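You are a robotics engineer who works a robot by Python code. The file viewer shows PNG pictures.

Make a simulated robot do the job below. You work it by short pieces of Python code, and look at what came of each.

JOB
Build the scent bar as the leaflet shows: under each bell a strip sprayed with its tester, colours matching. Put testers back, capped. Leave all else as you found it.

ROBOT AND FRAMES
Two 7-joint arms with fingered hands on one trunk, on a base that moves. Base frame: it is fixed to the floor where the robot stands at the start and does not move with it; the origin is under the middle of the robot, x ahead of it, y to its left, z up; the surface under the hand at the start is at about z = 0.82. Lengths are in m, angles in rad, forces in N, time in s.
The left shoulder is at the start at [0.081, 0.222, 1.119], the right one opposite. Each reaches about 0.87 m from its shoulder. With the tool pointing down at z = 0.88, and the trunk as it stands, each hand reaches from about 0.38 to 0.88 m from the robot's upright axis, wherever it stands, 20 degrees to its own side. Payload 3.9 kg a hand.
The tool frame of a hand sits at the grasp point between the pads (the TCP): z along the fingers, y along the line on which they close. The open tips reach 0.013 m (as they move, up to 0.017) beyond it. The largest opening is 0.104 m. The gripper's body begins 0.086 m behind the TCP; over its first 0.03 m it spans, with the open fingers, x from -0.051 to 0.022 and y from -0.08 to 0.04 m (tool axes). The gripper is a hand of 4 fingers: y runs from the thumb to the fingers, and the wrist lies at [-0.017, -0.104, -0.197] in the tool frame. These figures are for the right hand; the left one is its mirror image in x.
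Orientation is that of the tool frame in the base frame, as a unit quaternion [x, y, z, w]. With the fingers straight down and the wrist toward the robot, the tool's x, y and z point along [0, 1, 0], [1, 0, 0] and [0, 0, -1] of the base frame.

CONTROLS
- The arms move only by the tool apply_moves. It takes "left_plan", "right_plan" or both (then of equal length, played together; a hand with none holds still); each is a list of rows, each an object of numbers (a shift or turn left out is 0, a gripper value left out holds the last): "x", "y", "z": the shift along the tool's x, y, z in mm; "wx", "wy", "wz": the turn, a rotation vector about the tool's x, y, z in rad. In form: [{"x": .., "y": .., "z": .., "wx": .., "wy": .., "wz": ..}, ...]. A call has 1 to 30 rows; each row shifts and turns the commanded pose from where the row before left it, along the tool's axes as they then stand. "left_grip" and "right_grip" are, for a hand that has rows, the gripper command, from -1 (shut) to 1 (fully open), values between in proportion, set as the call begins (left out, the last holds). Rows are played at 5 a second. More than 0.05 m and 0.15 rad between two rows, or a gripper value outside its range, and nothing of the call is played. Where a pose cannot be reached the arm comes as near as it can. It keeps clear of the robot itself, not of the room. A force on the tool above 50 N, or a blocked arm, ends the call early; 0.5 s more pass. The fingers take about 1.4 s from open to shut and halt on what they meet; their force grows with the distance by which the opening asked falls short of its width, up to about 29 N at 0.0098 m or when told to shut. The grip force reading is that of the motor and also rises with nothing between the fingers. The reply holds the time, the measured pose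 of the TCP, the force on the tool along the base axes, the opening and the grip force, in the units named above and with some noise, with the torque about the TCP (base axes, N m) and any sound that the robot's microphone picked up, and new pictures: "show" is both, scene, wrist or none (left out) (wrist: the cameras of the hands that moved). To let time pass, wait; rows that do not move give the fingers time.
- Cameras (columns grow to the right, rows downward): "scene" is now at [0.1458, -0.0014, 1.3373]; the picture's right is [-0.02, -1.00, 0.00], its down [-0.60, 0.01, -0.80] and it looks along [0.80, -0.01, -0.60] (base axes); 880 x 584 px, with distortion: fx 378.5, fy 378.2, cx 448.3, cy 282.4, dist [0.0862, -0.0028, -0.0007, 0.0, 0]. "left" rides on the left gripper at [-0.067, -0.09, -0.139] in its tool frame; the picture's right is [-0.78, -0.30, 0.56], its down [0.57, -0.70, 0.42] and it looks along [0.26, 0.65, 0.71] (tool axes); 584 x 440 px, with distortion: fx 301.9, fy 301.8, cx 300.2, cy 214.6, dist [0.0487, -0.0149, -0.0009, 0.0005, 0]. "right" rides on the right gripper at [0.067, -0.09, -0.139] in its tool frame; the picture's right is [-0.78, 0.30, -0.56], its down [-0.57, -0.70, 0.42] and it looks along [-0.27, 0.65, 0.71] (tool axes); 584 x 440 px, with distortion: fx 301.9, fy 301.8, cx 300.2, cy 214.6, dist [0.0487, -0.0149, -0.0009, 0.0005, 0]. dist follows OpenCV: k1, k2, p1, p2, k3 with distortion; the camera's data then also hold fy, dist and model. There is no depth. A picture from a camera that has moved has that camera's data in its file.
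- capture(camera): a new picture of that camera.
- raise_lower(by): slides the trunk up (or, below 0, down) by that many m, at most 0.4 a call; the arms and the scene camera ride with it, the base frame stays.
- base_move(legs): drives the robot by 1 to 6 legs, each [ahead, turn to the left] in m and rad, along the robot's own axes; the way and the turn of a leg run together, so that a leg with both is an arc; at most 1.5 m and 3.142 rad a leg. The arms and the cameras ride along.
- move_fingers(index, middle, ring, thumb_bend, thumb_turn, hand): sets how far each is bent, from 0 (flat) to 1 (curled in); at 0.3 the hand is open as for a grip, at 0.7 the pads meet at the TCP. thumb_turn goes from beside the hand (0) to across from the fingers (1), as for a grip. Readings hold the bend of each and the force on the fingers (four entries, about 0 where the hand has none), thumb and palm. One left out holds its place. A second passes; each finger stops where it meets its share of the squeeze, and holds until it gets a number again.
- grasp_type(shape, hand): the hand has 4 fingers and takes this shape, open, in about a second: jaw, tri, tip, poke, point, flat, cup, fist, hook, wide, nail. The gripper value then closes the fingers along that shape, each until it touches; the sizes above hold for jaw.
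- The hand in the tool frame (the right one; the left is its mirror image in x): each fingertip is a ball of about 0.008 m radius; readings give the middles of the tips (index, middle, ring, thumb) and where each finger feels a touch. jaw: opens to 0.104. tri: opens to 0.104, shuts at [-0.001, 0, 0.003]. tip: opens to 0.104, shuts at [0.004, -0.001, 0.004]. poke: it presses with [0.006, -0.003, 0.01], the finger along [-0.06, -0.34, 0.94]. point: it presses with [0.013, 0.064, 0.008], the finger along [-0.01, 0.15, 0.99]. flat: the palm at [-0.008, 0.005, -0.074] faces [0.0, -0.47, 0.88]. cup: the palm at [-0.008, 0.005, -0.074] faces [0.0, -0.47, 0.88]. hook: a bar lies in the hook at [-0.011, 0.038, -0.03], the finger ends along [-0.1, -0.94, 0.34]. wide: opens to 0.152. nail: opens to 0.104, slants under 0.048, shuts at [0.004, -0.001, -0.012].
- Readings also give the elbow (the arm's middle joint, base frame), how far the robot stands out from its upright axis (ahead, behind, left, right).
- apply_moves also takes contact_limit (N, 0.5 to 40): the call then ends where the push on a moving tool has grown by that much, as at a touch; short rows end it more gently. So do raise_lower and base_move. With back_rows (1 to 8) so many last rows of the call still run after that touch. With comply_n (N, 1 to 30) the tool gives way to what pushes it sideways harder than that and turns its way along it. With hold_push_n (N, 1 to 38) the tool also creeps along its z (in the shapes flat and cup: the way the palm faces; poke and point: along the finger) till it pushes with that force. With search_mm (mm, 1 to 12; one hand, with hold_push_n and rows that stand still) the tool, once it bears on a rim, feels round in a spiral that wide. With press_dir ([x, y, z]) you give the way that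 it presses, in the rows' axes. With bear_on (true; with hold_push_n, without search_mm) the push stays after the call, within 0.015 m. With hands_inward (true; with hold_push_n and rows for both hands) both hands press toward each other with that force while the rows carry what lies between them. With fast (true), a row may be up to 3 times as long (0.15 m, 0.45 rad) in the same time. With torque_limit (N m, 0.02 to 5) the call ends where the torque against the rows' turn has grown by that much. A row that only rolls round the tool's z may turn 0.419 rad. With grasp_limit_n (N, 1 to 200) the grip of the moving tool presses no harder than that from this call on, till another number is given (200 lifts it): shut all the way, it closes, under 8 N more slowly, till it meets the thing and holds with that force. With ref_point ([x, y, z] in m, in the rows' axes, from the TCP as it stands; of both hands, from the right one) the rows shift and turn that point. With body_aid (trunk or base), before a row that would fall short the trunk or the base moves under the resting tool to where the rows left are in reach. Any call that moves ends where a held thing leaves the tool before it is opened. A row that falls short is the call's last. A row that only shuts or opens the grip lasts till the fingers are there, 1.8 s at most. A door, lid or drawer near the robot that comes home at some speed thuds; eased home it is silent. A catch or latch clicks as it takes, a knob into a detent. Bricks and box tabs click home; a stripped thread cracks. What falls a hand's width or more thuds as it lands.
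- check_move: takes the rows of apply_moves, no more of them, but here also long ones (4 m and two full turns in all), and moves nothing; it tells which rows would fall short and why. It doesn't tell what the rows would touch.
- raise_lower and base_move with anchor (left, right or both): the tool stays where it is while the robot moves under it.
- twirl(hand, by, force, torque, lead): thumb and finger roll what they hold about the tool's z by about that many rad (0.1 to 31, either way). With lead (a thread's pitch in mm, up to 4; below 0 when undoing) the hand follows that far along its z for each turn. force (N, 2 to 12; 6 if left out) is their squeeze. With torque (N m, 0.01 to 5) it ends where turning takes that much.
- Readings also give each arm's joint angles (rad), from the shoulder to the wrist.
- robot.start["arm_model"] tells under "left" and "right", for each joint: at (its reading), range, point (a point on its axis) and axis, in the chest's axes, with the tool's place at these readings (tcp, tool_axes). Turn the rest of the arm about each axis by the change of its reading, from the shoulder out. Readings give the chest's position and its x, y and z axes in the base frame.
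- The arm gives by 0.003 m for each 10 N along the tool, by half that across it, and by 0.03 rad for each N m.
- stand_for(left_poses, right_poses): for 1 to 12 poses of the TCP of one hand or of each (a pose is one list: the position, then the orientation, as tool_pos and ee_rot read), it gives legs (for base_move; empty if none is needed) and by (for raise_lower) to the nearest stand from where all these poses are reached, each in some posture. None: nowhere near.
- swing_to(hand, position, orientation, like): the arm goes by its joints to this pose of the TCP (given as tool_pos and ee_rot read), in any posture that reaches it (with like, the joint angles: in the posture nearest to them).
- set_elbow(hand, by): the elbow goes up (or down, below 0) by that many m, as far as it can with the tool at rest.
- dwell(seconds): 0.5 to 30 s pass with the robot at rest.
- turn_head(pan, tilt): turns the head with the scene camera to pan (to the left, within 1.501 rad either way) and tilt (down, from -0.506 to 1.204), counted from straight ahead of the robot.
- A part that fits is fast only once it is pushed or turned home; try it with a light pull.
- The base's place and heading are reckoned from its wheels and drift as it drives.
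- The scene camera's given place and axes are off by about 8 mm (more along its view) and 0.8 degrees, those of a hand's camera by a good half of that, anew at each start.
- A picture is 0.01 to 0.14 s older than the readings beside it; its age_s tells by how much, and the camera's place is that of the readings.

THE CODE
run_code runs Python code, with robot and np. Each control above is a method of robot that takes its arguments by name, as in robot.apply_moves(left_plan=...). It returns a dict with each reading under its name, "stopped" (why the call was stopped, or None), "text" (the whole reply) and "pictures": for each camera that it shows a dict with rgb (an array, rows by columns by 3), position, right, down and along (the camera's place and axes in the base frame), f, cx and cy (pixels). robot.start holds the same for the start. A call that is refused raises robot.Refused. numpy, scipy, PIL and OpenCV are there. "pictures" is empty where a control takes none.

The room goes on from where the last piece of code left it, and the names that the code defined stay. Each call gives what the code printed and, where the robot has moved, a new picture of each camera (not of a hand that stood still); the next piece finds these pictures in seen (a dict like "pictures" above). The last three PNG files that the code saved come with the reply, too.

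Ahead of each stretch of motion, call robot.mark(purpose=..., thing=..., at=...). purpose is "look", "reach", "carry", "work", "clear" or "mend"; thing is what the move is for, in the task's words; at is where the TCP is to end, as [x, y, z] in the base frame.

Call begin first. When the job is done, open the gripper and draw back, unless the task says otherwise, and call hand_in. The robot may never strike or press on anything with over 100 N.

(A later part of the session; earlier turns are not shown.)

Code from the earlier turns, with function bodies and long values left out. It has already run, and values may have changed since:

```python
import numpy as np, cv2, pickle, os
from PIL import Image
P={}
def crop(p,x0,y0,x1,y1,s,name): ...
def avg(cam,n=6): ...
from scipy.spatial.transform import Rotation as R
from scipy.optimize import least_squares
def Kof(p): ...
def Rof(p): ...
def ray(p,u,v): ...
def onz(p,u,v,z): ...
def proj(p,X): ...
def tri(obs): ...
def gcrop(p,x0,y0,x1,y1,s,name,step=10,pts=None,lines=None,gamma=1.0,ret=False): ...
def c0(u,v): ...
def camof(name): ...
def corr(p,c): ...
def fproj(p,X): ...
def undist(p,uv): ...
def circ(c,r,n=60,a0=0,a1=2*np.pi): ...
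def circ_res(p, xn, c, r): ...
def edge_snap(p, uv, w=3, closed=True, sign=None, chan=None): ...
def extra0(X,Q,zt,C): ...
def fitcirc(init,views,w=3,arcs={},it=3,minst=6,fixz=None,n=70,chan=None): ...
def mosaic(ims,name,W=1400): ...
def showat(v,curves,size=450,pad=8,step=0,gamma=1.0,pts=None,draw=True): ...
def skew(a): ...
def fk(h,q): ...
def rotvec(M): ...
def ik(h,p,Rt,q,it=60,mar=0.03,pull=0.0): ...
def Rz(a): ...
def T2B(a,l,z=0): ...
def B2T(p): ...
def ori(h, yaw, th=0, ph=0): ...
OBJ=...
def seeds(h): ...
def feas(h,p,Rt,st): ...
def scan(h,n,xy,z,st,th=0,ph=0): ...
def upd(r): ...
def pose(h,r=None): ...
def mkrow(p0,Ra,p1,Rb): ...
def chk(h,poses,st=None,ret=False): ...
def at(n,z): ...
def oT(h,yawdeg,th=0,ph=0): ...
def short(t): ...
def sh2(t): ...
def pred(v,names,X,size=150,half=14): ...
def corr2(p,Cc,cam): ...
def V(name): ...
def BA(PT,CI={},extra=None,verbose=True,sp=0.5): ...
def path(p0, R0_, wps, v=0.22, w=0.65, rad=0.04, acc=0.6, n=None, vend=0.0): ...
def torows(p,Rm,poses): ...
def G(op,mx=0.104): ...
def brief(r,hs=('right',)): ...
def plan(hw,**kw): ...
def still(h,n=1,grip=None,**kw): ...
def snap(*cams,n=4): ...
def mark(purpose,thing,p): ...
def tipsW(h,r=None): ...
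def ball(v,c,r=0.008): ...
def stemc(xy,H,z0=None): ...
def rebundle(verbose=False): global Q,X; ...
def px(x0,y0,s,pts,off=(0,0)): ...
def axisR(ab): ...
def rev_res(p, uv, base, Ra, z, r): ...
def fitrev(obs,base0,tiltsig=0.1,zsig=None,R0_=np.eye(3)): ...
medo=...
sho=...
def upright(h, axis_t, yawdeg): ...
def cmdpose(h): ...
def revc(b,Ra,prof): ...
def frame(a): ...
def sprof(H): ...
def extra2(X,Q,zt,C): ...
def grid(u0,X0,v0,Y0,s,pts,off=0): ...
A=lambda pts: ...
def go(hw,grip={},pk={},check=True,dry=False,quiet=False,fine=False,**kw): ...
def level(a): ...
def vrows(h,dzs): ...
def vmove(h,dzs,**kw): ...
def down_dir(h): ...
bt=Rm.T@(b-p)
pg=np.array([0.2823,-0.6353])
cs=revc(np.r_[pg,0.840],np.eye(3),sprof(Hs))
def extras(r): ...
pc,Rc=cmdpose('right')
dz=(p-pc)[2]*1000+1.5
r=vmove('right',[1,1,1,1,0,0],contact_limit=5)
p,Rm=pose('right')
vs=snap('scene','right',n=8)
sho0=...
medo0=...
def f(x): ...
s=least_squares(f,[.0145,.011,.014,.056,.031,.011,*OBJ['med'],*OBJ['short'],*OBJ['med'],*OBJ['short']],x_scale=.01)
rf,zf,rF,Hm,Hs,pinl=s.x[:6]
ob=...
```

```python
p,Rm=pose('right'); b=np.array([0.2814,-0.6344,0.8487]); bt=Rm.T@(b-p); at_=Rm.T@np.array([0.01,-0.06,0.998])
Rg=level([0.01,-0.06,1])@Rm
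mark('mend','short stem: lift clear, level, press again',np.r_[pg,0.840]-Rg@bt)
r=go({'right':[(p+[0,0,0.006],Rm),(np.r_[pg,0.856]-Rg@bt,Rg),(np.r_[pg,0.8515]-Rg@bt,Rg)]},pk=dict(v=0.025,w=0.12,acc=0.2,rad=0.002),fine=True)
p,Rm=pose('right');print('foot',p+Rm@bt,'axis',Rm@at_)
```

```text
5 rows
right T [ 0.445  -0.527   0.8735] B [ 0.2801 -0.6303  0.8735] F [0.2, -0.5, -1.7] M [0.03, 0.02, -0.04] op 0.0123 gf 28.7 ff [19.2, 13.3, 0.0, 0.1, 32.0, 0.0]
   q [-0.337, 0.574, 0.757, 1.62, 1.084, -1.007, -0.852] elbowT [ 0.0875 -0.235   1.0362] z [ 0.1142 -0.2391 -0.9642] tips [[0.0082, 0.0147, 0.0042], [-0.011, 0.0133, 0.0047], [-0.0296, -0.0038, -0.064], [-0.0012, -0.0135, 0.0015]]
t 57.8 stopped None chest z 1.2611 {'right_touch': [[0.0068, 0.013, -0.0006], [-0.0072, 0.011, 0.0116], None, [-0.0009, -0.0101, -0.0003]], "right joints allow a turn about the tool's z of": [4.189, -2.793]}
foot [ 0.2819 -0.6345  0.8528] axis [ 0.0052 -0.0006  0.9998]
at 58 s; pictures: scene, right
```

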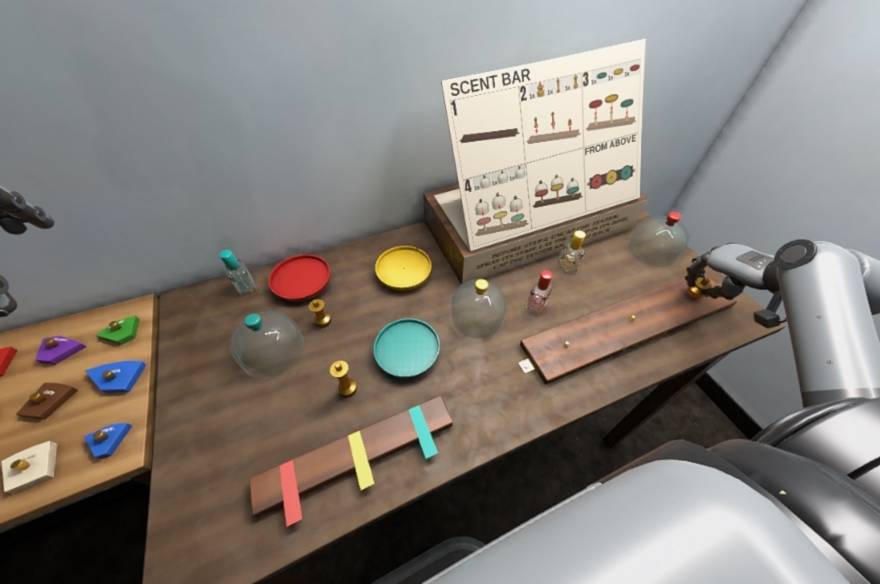

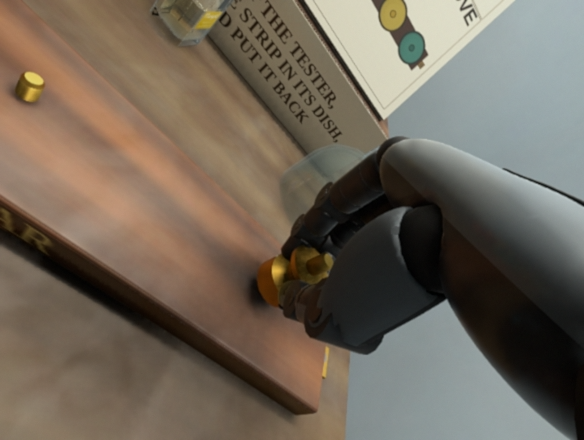

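```python
mark('work','press short stem home on its peg',np.r_[pg,0.840]-Rg@bt)
r=upd(robot.apply_moves(right_plan=vrows('right',[-1.5]*14),contact_limit=12));brief(r)
p,Rm=pose('right');print('foot',p+Rm@bt,'axis',Rm@at_);extras(r)
vs=snap('scene','right',n=8)
mosaic([showat(vs[1],cs,600,pad=15,step=10,gamma=0.6),showat(vs[0],cs,550,pad=12,gamma=0.7)],'a.png')
```

```text
right T [ 0.4457 -0.5276  0.8655] B [ 0.2806 -0.6311  0.8655] F [1.0, -0.6, 0.8] M [0.07, 0.11, -0.04] op 0.0122 gf 29.3 ff [20.8, 16.2, 0.0, 0.0, 34.7, 0.0]
   q [-0.333, 0.565, 0.749, 1.604, 1.079, -0.986, -0.862] elbowT [ 0.0884 -0.2314  1.0374] z [ 0.1143 -0.2465 -0.9624] tips [[0.0082, 0.0147, 0.0042], [-0.011, 0.0133, 0.0047], [-0.0296, -0.0038, -0.064], [-0.0012, -0.0135, 0.0015]]
t 60.8 stopped stopped in row 12 (right hand): the force on the tool changed by as much as was asked; the commanded pose now lies on the row's line, as far along as the tool got chest z 1.2622 {'right_touch': [[0.007, 0.0131, 0.0006], [-0.0065, 0.0115, 0.0116], None, [-0.0015, -0.0091, 0.0016]], "right joints allow a turn about the tool's z of": [4.189, -2.793], 'stopped in row 12 (right hand)': "the force on the tool changed by as much as was asked; the commanded pose now lies on the row's line, as far along as the tool got"}
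foot [ 0.2824 -0.6355  0.8449] axis [0.0043 0.0067 0.9998]
["stopped in row 12 (right hand): the force on the tool changed by as much as was asked; the commanded pose now lies on the row's line, as far along as the tool got"]
views ['s12', 'r12']
at 61 s; pictures: scene, right, a.png
```

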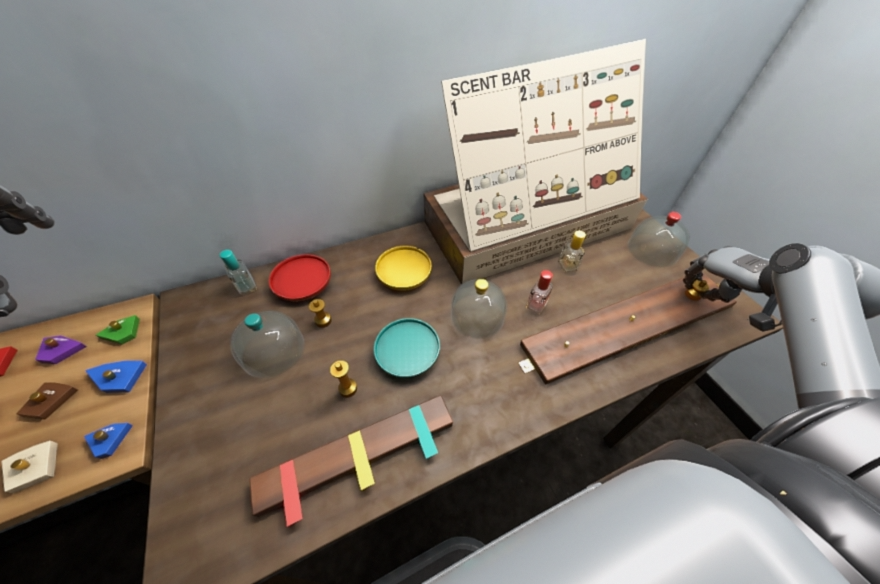

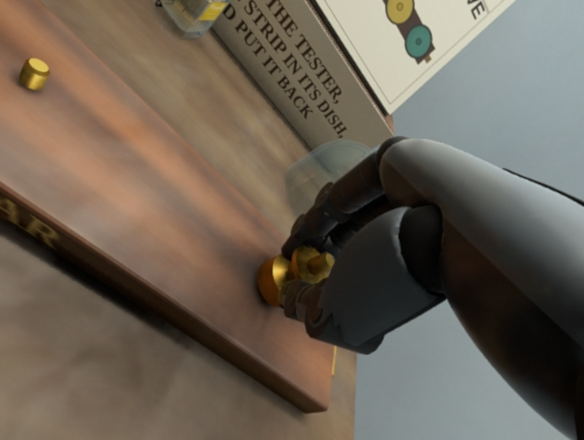

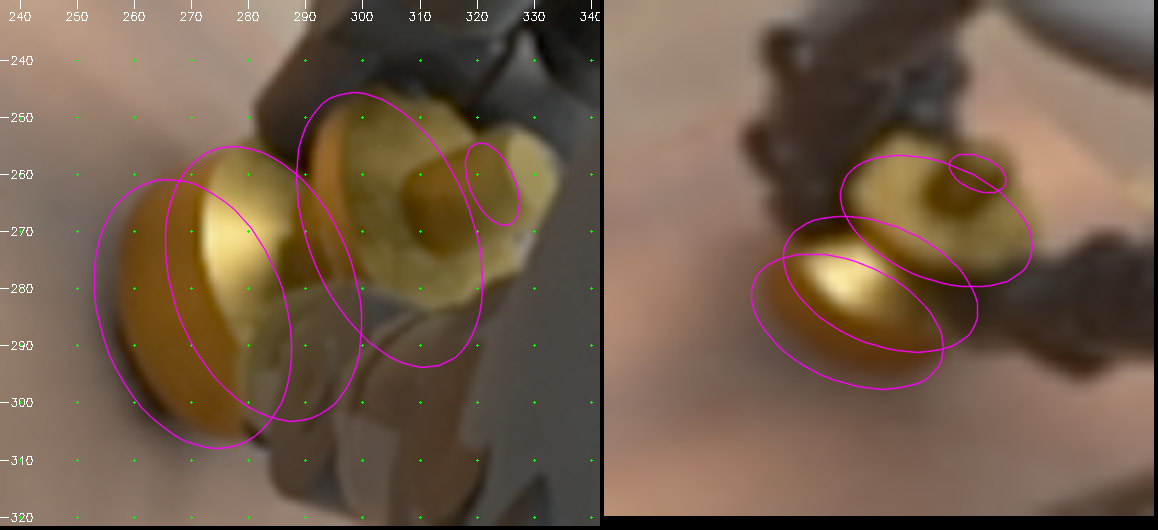

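```python
cor={'s1':[(364,156),(565,140),(584,281),(394,323)],'s4':[(443,80),(647,39),(638,199),(471,249)]}
X4=[tri([(V('s1'),*cor['s1'][i]),(V('s4'),*cor['s4'][i])]) for i in range(4)];print(X4)
LF=np.array([x[0] for x in X4]);print([B2T(x) for x in LF])
W_,H_=1600,1130
u,v=np.meshgrid(np.linspace(0,1,W_),np.linspace(0,1,H_))
pts=((1-u)*(1-v))[...,None]*LF[0]+(u*(1-v))[...,None]*LF[1]+(u*v)[...,None]*LF[2]+((1-u)*v)[...,None]*LF[3]
def rect(vn):
    uv=fproj(V(vn),pts.reshape(-1,3)).reshape(H_,W_,2).astype(np.float32)
    return cv2.remap(P[vn]['rgb'],uv[...,0],uv[...,1],cv2.INTER_LANCZOS4)
ims={k:rect(k) for k in ['s0','s1','s2','s4','s6','s8','s10','s12']}
sub={k:im[100:620,520:1100] for k,im in ims.items()}
ref=cv2.cvtColor(sub['s6'],cv2.COLOR_RGB2GRAY).astype(np.float32);acc=[]
for k,im in sub.items():
    try:
        M=np.eye(2,3,dtype=np.float32);_,M=cv2.findTransformECC(ref,cv2.cvtColor(im,cv2.COLOR_RGB2GRAY).astype(np.float32),M,cv2.MOTION_AFFINE,(3,100,1e-6),None,15)
        a=cv2.warpAffine(im,M,(im.shape[1],im.shape[0]),flags=cv2.INTER_CUBIC|cv2.WARP_INVERSE_MAP).astype(float);acc.append(a*sub['s6'][150:450,50:500].mean((0,1))/a[150:450,50:500].mean((0,1)))
    except Exception as e: print(k,'fail')
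m=np.mean(acc,0);m=m+1.5*(m-cv2.GaussianBlur(m,(0,0),7))
Image.fromarray(cv2.resize(np.clip(m,0,255).astype(np.uint8),None,fx=2,fy=2)).save('a.png')
Image.fromarray(ims['s6']).save('b.png')
```

```text
[(array([ 0.7511, -0.3645,  1.1769]), [array([ 0.1, -0.2]), array([-0.1,  0.2])]), (array([ 0.6292, -0.7602,  1.1778]), [array([ 0.1, -0.1]), array([-0.1,  0.1])]), (array([ 0.4898, -0.7189,  0.9179]), [array([-0.8,  0.9]), array([ 1. , -0.9])]), (array([ 0.6114, -0.3232,  0.916 ]), [array([ 0.5, -0.8]), array([-0.4,  0.8])])]
[array([ 0.823 , -0.1402,  1.1769]), array([ 0.8164, -0.5543,  1.1778]), array([ 0.6711, -0.5535,  0.9179]), array([ 0.6773, -0.1396,  0.916 ])]
s0 fail
s2 fail
at 61 s; pictures: a.png, b.png
```

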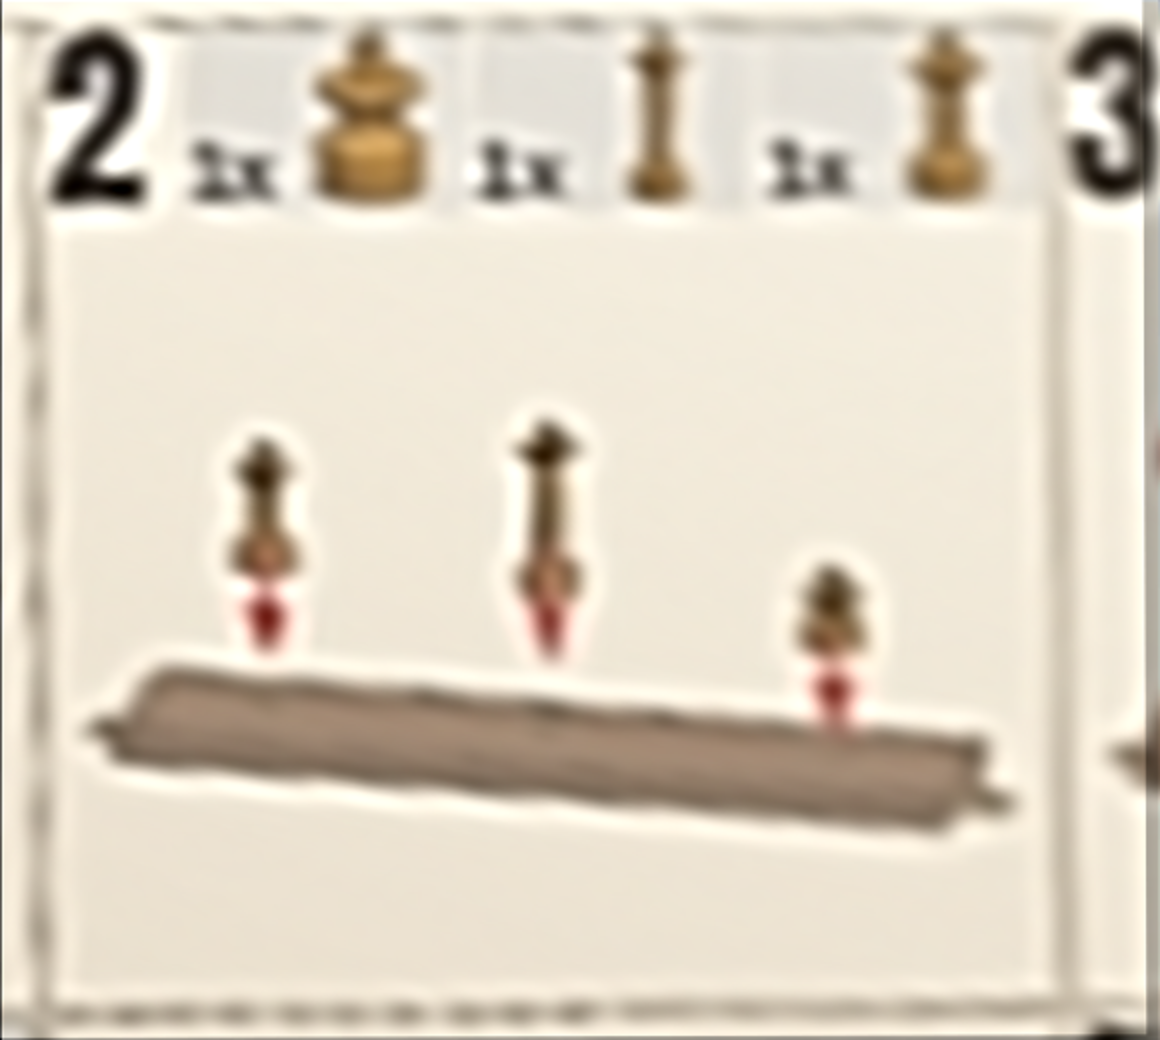

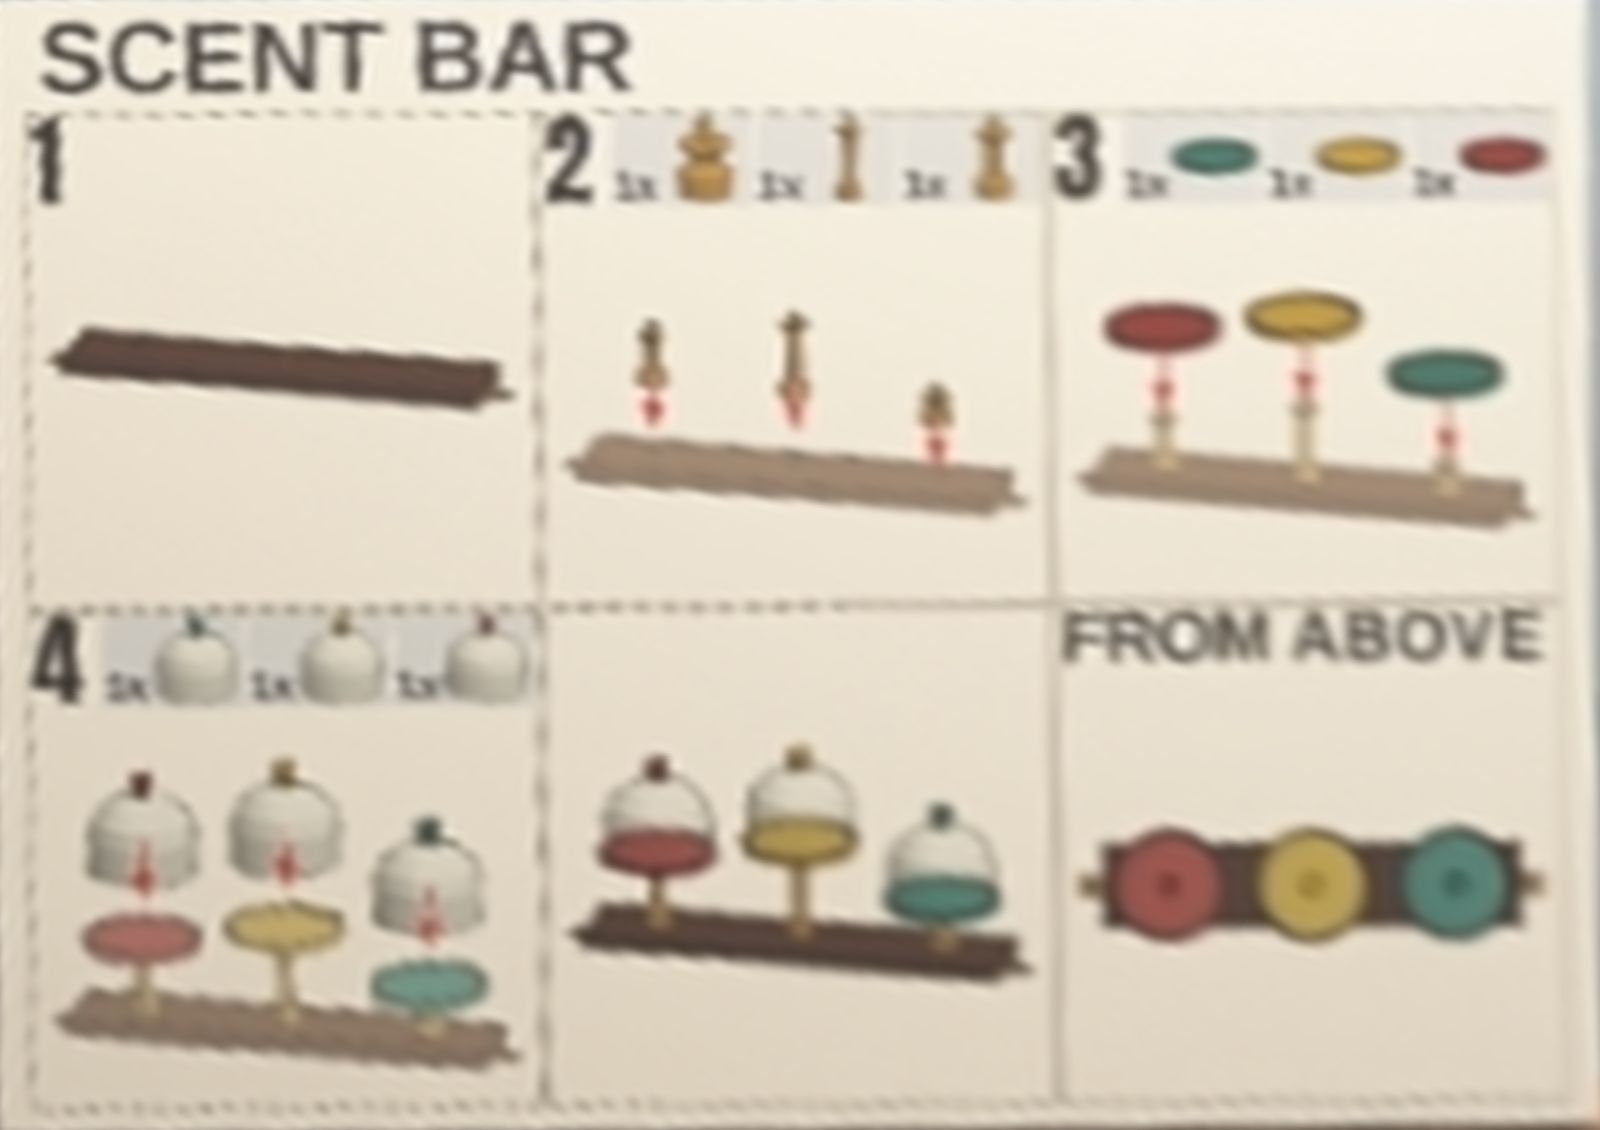

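```python
def twist(h,ang,n,ref,**kw):
    Rm=pose(h)[1]; w=Rm.T@np.array([0,0,ang/n])
    rows=[dict(wx=float(w[0]),wy=float(w[1]),wz=float(w[2]))]*n
    r=upd(robot.apply_moves(**{h+'_plan':rows},ref_point=[float(a) for a in ref],**kw)); brief(r,[h]); return r
p,Rm=pose('right'); bt=Rm.T@(np.r_[pg,0.8447]-p)
mark('work','push and twist short stem home',np.r_[pg,0.840]-Rm@bt)
r=twist('right',-0.9,12,bt,hold_push_n=15,press_dir=down_dir('right'),torque_limit=0.6)
p,Rm=pose('right');print('foot',p+Rm@bt);extras(r)
vs=snap('scene','right',n=8)
mosaic([showat(vs[1],cs,600,pad=15,step=10,gamma=0.6),showat(vs[0],cs,550,pad=12,gamma=0.7)],'a.png')
```

```text
right T [ 0.4487 -0.5265  0.8648] B [ 0.2838 -0.6308  0.8648] F [-3.2, 3.3, 13.7] M [0.06, 0.06, -0.01] op 0.0121 gf 29.7 ff [21.5, 15.6, 0.0, 0.0, 40.3, 0.0]
   q [-0.037, 0.182, 0.761, 1.672, -0.164, -0.984, 0.15] elbowT [ 0.175  -0.1359  0.9815] z [-0.1187 -0.2441 -0.9624] tips [[0.0085, 0.0131, 0.0041], [-0.011, 0.0133, 0.0047], [-0.0296, -0.0038, -0.064], [-0.0014, -0.0132, 0.0008]]
t 63.6 stopped None chest z 1.2615 {'right_touch': [[0.0069, 0.0119, 0.0008], [-0.0062, 0.0125, 0.0113], None, [-0.0011, -0.0105, 0.001]], "right joints allow a turn about the tool's z of": [2.793, -3.665]}
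foot [ 0.2816 -0.6348  0.844 ]
[]
views ['s13', 'r13']
at 64 s; pictures: scene, right, a.png
```

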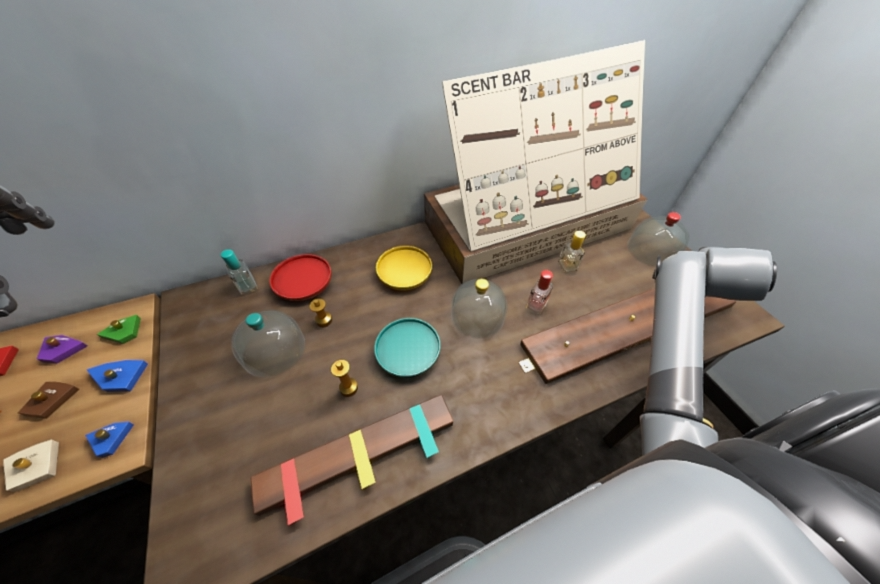

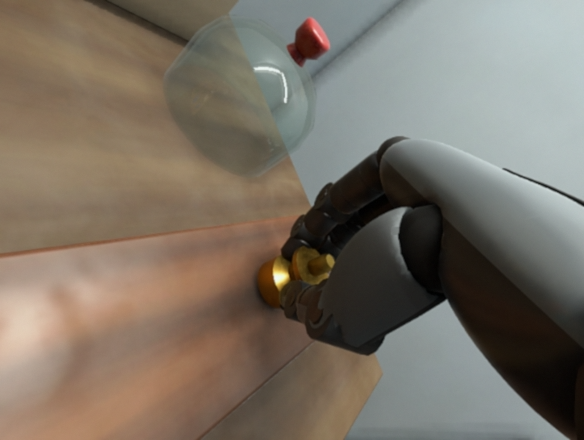

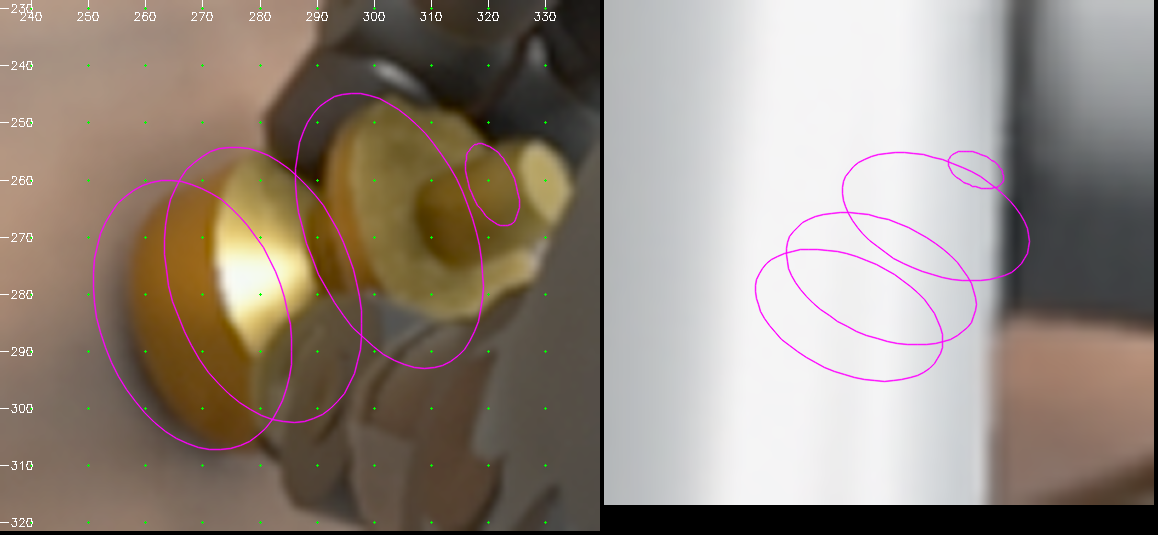

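```python
r=still('right',14,hold_push_n=38,comply_n=2,press_dir=down_dir('right'))
p,Rm=pose('right');print('foot',p+Rm@bt); extras(r)
vs=snap('right',n=8)
print(tri([(V('r12'),329.3,260),(V('r13'),330,260.5)]))
mosaic([showat(vs[0],cs,680,pad=15,step=10,gamma=0.6),showat(vs[0],cs,680,pad=15,draw=False,gamma=0.6)],'a.png')
```

```text
right T [ 0.4482 -0.5255  0.8649] B [ 0.2836 -0.6297  0.8649] F [-1.6, 0.2, 36.3] M [-0.08, 0.06, -0.07] op 0.0131 gf 28.9 ff [25.0, 17.8, 0.0, 0.1, 43.4, 0.1]
   q [-0.038, 0.161, 0.759, 1.66, -0.208, -0.925, 0.173] elbowT [ 0.173  -0.1278  0.9792] z [-0.1181 -0.2808 -0.9525] tips [[0.0085, 0.0131, 0.0041], [-0.011, 0.0139, 0.0049], [-0.0296, -0.0038, -0.064], [-0.004, -0.0127, -0.0002]]
t 66.5 stopped None chest z 1.2618 {'left_mean force': [-0.09, 0.12, 0.01], 'right_mean force': [-1.97, 1.59, 32.92], 'right_touch': [[0.0073, 0.0128, 0.0032], [-0.0075, 0.0117, 0.0105], None, [-0.0025, -0.0099, 0.002]], "right joints allow a turn about the tool's z of": [2.618, -3.665]}
foot [ 0.2815 -0.6345  0.8443]
[]
views ['r14']
(array([ 0.2807, -0.6341,  0.8872]), [array([ 0.4, -0.1]), array([-0.3,  0.3])])
at 67 s; pictures: scene, left, a.png
```

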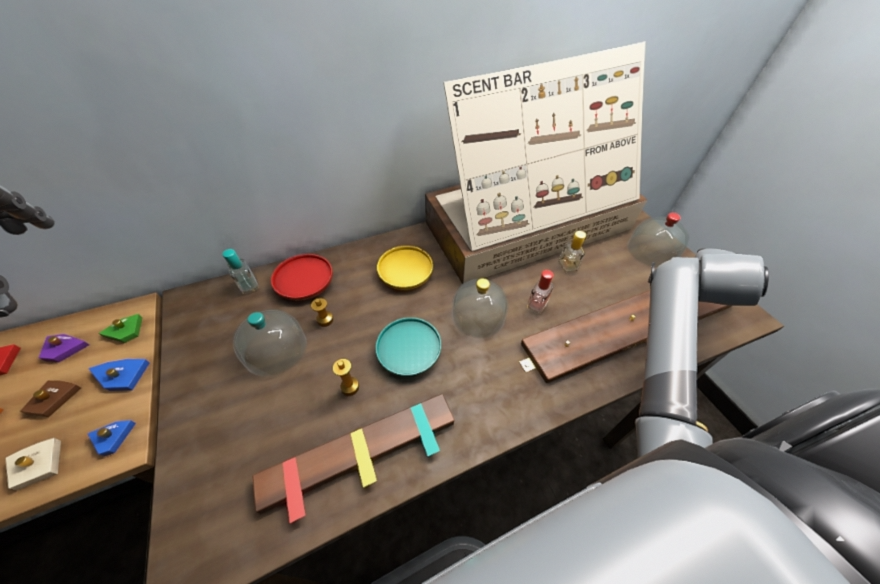

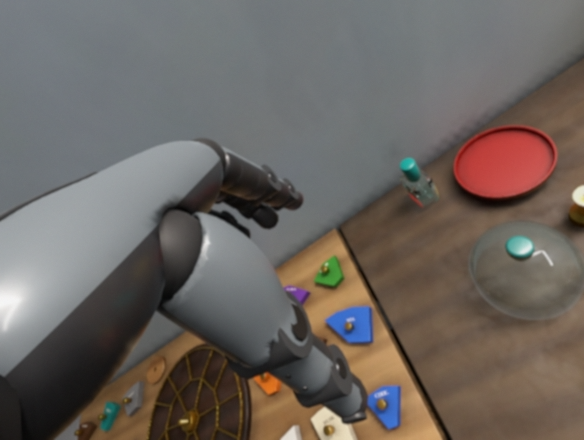

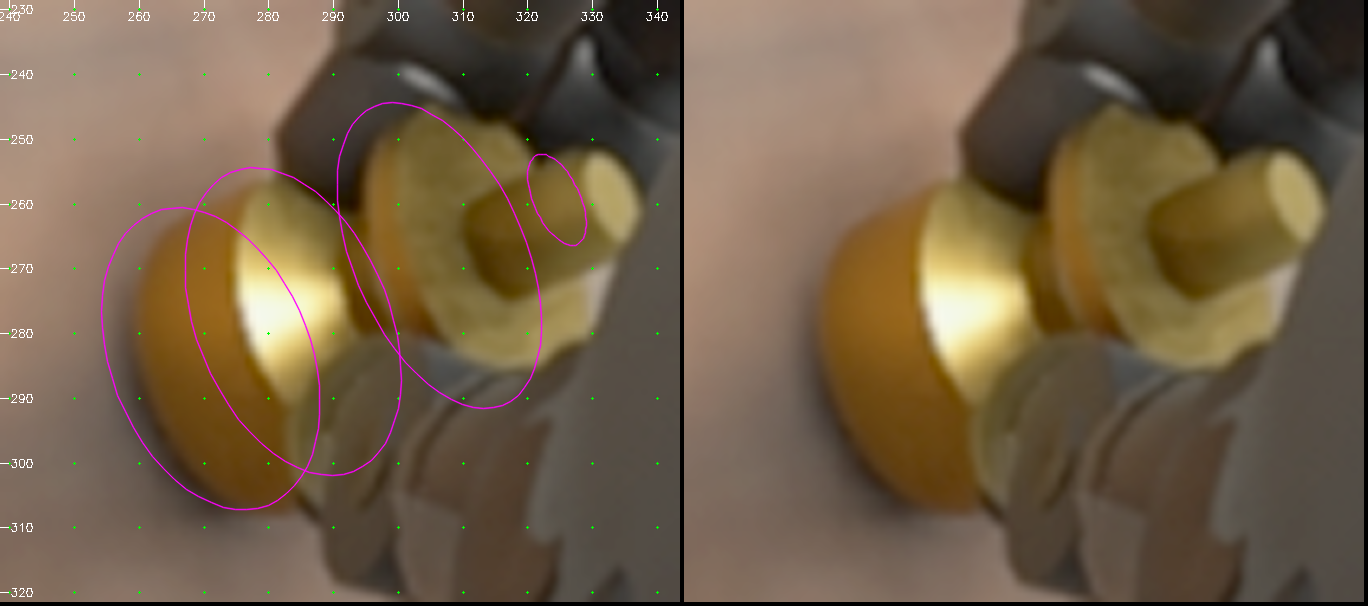

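```python
def unload(h,extra=1.5):
    pc,Rc=cmdpose(h);p,Rm=pose(h); dz=(p-pc)[2]*1000+extra; print('unload',round(dz,1))
    n=max(2,int(abs(dz)//7)+1); return [dz/n]*n
p,Rm=pose('right')
mark('work','light pull on the short stem',p+[0,0,0.003])
r=vmove('right',unload('right')+[0,0])
p0=pose('right')[0]
r=vmove('right',[1,1,1,1,0,0],contact_limit=5)
p,Rm=pose('right');print('rose',p-p0); extras(r)
vs=snap('right',n=8)
mosaic([showat(vs[0],cs,680,pad=15,step=10,gamma=0.6),showat(vs[0],cs,680,pad=15,draw=False,gamma=0.6)],'a.png')
```

```text
unload 30.5
right T [ 0.4479 -0.5251  0.8647] B [ 0.2834 -0.6293  0.8647] F [2.2, -0.5, -3.3] M [-0.02, 0.0, 0.02] op 0.0123 gf 28.9 ff [21.1, 12.8, 0.0, 0.0, 33.6, 0.0]
   q [-0.108, 0.227, 0.688, 1.693, -0.148, -0.986, 0.248] elbowT [ 0.1527 -0.147   0.9839] z [-0.1223 -0.2485 -0.9609] tips [[0.0085, 0.0131, 0.0041], [-0.0109, 0.0127, 0.0046], [-0.0296, -0.0038, -0.064], [-0.0018, -0.0129, 0.0001]]
t 68.0 stopped None chest z 1.261 {'left_mean force': [-0.01, -0.03, -0.23], 'right_mean force': [1.42, -0.33, -2.88], 'right_touch': [[0.0058, 0.0126, -0.0001], [-0.0073, 0.0111, 0.0108], None, [-0.0019, -0.011, -0.0013]], "right joints allow a turn about the tool's z of": [2.793, -3.665]}
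right T [ 0.448  -0.5252  0.865 ] B [ 0.2835 -0.6294  0.865 ] F [1.9, 0.1, -5.3] M [0.03, 0.07, 0.0] op 0.0119 gf 29.3 ff [19.8, 13.4, 0.0, 0.1, 33.6, 0.0]
   q [-0.108, 0.227, 0.688, 1.691, -0.152, -0.988, 0.25] elbowT [ 0.1527 -0.147   0.9839] z [-0.1255 -0.2446 -0.9615] tips [[0.0085, 0.0131, 0.0041], [-0.0109, 0.0127, 0.0046], [-0.0296, -0.0038, -0.064], [-0.0025, -0.0128, -0.0005]]
t 69.4 stopped stopped in row 4 (right hand): the force on the tool changed by as much as was asked; the commanded pose now lies on the row's line, as far along as the tool got chest z 1.2612 {'right_touch': [[0.0063, 0.0133, -0.0002], [-0.0066, 0.0113, 0.0116], None, [-0.002, -0.0101, -0.0005]], "right joints allow a turn about the tool's z of": [2.793, -3.665], 'stopped in row 4 (right hand)': "the force on the tool changed by as much as was asked; the commanded pose now lies on the row's line, as far along as the tool got"}
rose [ 0.0001 -0.0001  0.0003]
["stopped in row 4 (right hand): the force on the tool changed by as much as was asked; the commanded pose now lies on the row's line, as far along as the tool got"]
views ['r15']
at 69 s; pictures: scene, left, a.png
```

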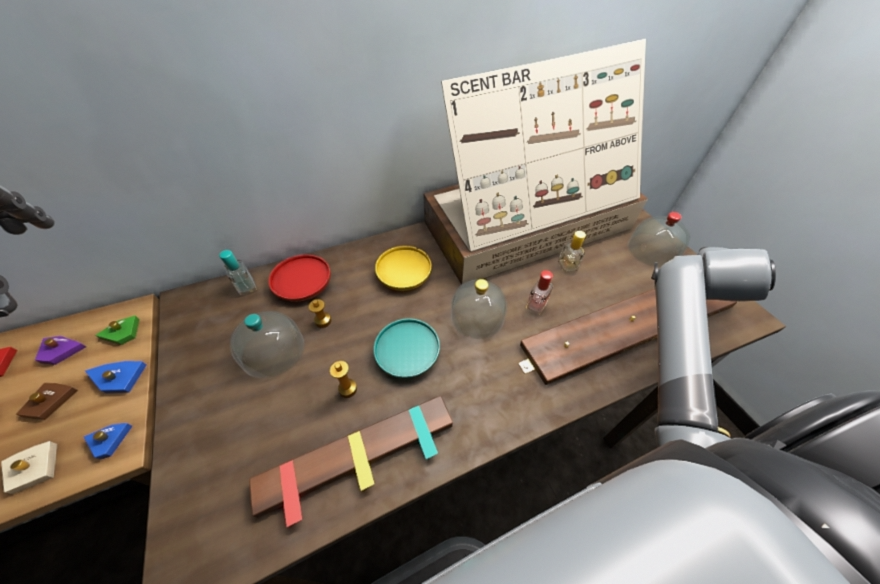

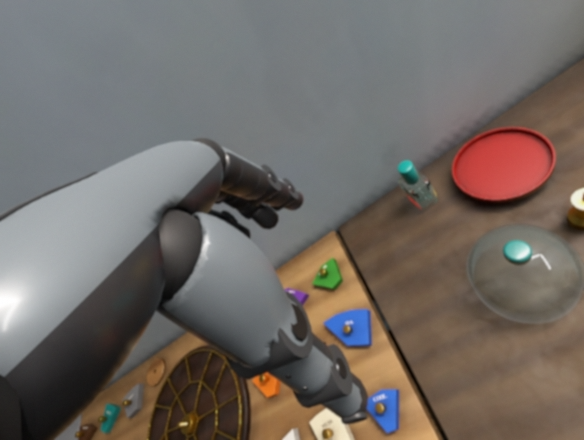

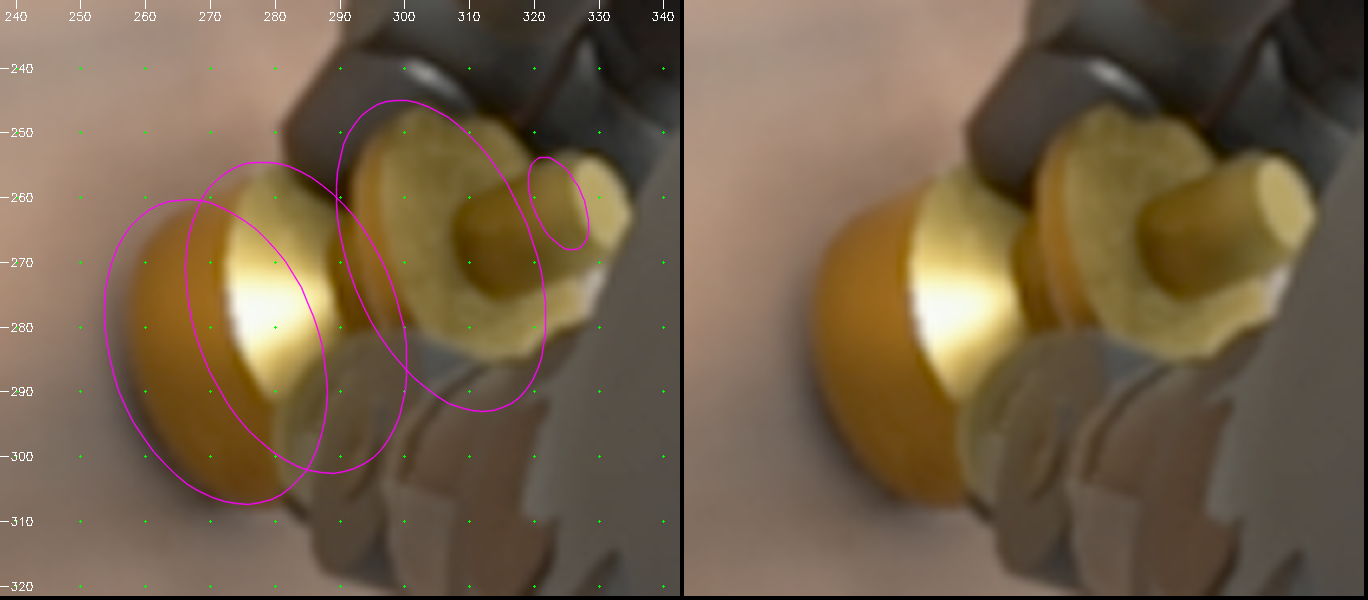

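```python
p,Rm=pose('right'); bt=Rm.T@(np.r_[pg,0.8440]-p); z0=p[2]
w=Rm.T@np.array([0,0,-1.5/12])
print(robot.check_move(right_plan=[dict(wx=float(w[0]),wy=float(w[1]),wz=float(w[2]))]*12)['text'])
mark('work','turn short stem home',p)
r=twist('right',-1.5,12,bt,hold_push_n=4,press_dir=down_dir('right'),torque_limit=0.3)
p,Rm=pose('right');print('foot',p+Rm@bt,'dz',p[2]-z0);extras(r)
vs=snap('scene','right',n=8)
mosaic([showat(vs[1],cs,680,pad=15,step=10,gamma=0.6),showat(vs[1],cs,680,pad=15,draw=False,gamma=0.6)],'a.png')
```

```text
every row is in reach
right fingertips at the last pose, as now bent (base frame): [[0.273, -0.643, 0.863], [0.265, -0.626, 0.866], [0.29, -0.609, 0.933], [0.293, -0.622, 0.864]]
right T [ 0.4523 -0.5297  0.864 ] B [ 0.2864 -0.6349  0.864 ] F [-0.9, 9.9, 2.7] M [-0.03, 0.2, 0.0] op 0.0108 gf 29.5 ff [22.7, 16.3, 0.0, 0.1, 36.5, 0.1]
   q [0.588, 0.471, 0.86, 0.674, -0.948, -1.684, 1.602] elbowT [ 0.3475 -0.1959  1.0739] z [-0.263   0.0984 -0.9598] tips [[0.0083, 0.012, 0.0041], [-0.0109, 0.0127, 0.0046], [-0.0296, -0.0038, -0.064], [-0.005, -0.0136, -0.0001]]
t 72.2 stopped None chest z 1.2607 {'right_touch': [[0.0068, 0.0119, 0.0047], [-0.0079, 0.0109, 0.0102], None, [-0.0051, -0.0112, -0.0019]], "right joints allow a turn about the tool's z of": [0.175, -2.967]}
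foot [ 0.2802 -0.6343  0.8431] dz -0.0010000000000000009
[]
views ['s16', 'r16']
at 72 s; pictures: scene, right, a.png
```

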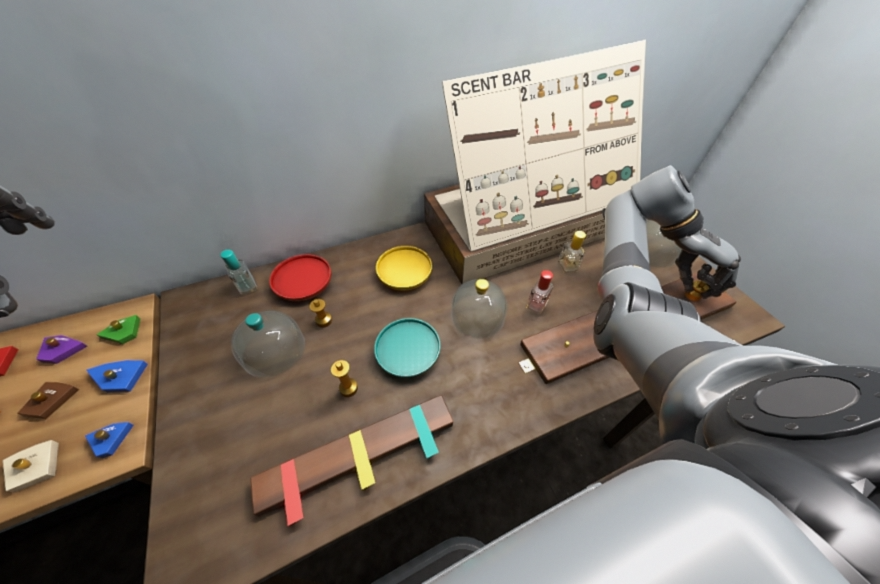

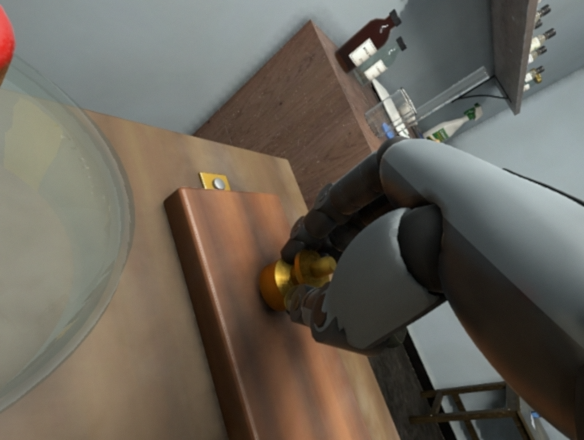

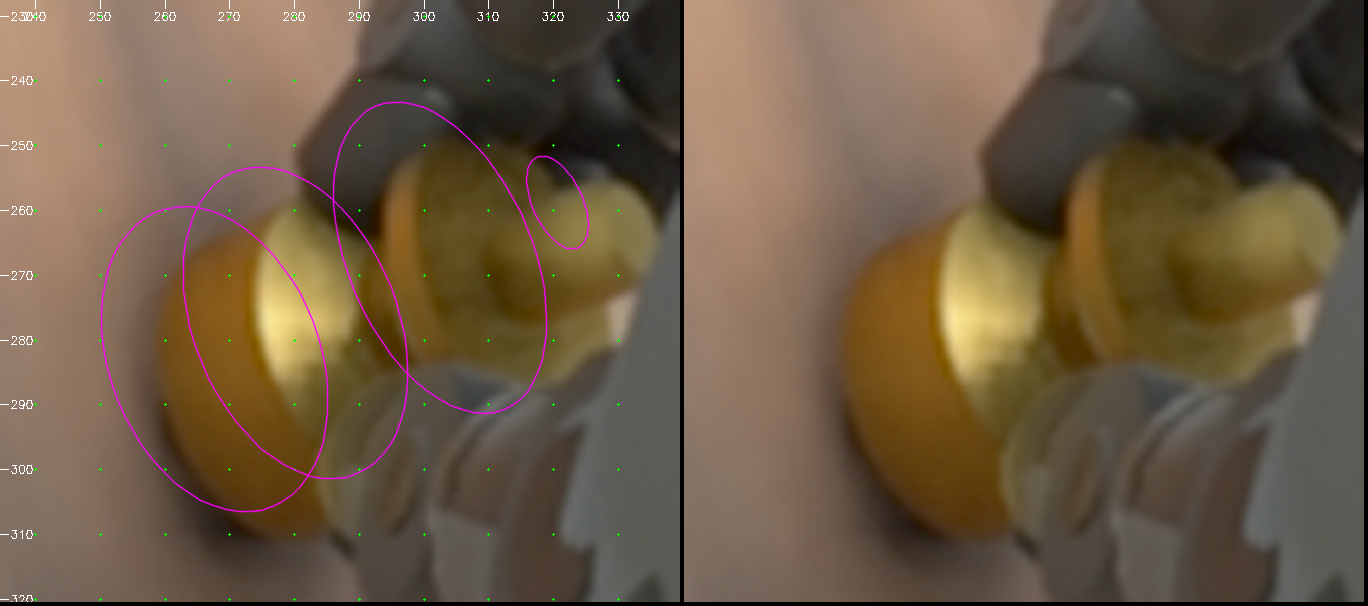

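```python
p,Rm=pose('right')
mark('reach','pin of the short stem, to screw it home',np.r_[pg,0.889])
r=still('right',1,grip=G(0.05))
r=go({'right':[(p+Rm@np.array([0,0,-0.035]),Rm),(np.r_[pg,0.935],oT('right',-90)),(np.r_[pg,0.925],oT('right',-5))]},pk=dict(v=0.15,w=0.7,rad=0.02))
r=upd(robot.grasp_type(shape='tip',hand='right')); brief(r)
vs=snap('scene','right',n=8)
mosaic([showat(vs[1],cs,680,pad=15,step=10,gamma=0.6),showat(vs[0],cs,600,pad=12,step=5,gamma=0.6)],'a.png')
```

```text
right T [ 0.4523 -0.5298  0.8635] B [ 0.2864 -0.635   0.8635] F [0.2, -0.8, 0.7] M [0.05, -0.02, 0.0] op 0.0503 gf 0.1 ff [0.0, 0.1, 0.1, 0.0, 0.0, 0.0]
   q [0.586, 0.468, 0.857, 0.679, -0.949, -1.691, 1.604] elbowT [ 0.3466 -0.1937  1.0724] z [-0.2698  0.0989 -0.9578] tips [[0.0103, 0.0327, 0.0043], [-0.0106, 0.0333, 0.004], [-0.0298, -0.0073, -0.0552], [-0.0003, -0.0342, 0.0026]]
t 74.6 stopped None chest z 1.2617 {'left_mean force': [0.17, -0.2, -0.21], 'right_mean force': [0.27, 0.64, 0.23], "right joints allow a turn about the tool's z of": [0.175, -2.967]}
20 rows
right T [ 0.4494 -0.5301  0.9265] B [ 0.2835 -0.6345  0.9265] F [-0.7, 0.5, 0.0] M [0.0, -0.01, 0.01] op 0.05 gf 0.0 ff [0.0, 0.0, 0.0, 0.0, 0.0, 0.0]
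   q [0.065, 0.545, 1.005, 1.52, 0.723, -1.557, -0.756] elbowT [ 0.1985 -0.2274  1.0309] z [-0.0033 -0.0023 -1.    ] tips [[0.0103, 0.0327, 0.0043], [-0.0106, 0.0333, 0.004], [-0.0298, -0.0065, -0.0533], [-0.0003, -0.0342, 0.0026]]
t 78.9 stopped None chest z 1.2617 {"right joints allow a turn about the tool's z of": [3.316, -1.222]}
right T [ 0.4495 -0.53    0.9267] B [ 0.2836 -0.6344  0.9267] F [-0.6, 0.2, 0.0] M [0.01, 0.01, -0.03] op 0.095 gf 0.0 ff [0.0, 0.0, 0.0, 0.0, 0.0, 0.1]
   q [0.065, 0.543, 1.005, 1.522, 0.721, -1.555, -0.752] elbowT [ 0.1985 -0.2274  1.0309] z [-0.0011  0.0017 -1.    ] tips [[0.0126, 0.0557, 0.0039], [-0.0107, -0.0031, -0.0441], [-0.0298, -0.0065, -0.0533], [0.0006, -0.0601, 0.0014]]
t 79.8 stopped None chest z 1.2617 {}
views ['s17', 'r17']
at 84 s; pictures: scene, right, a.png
```

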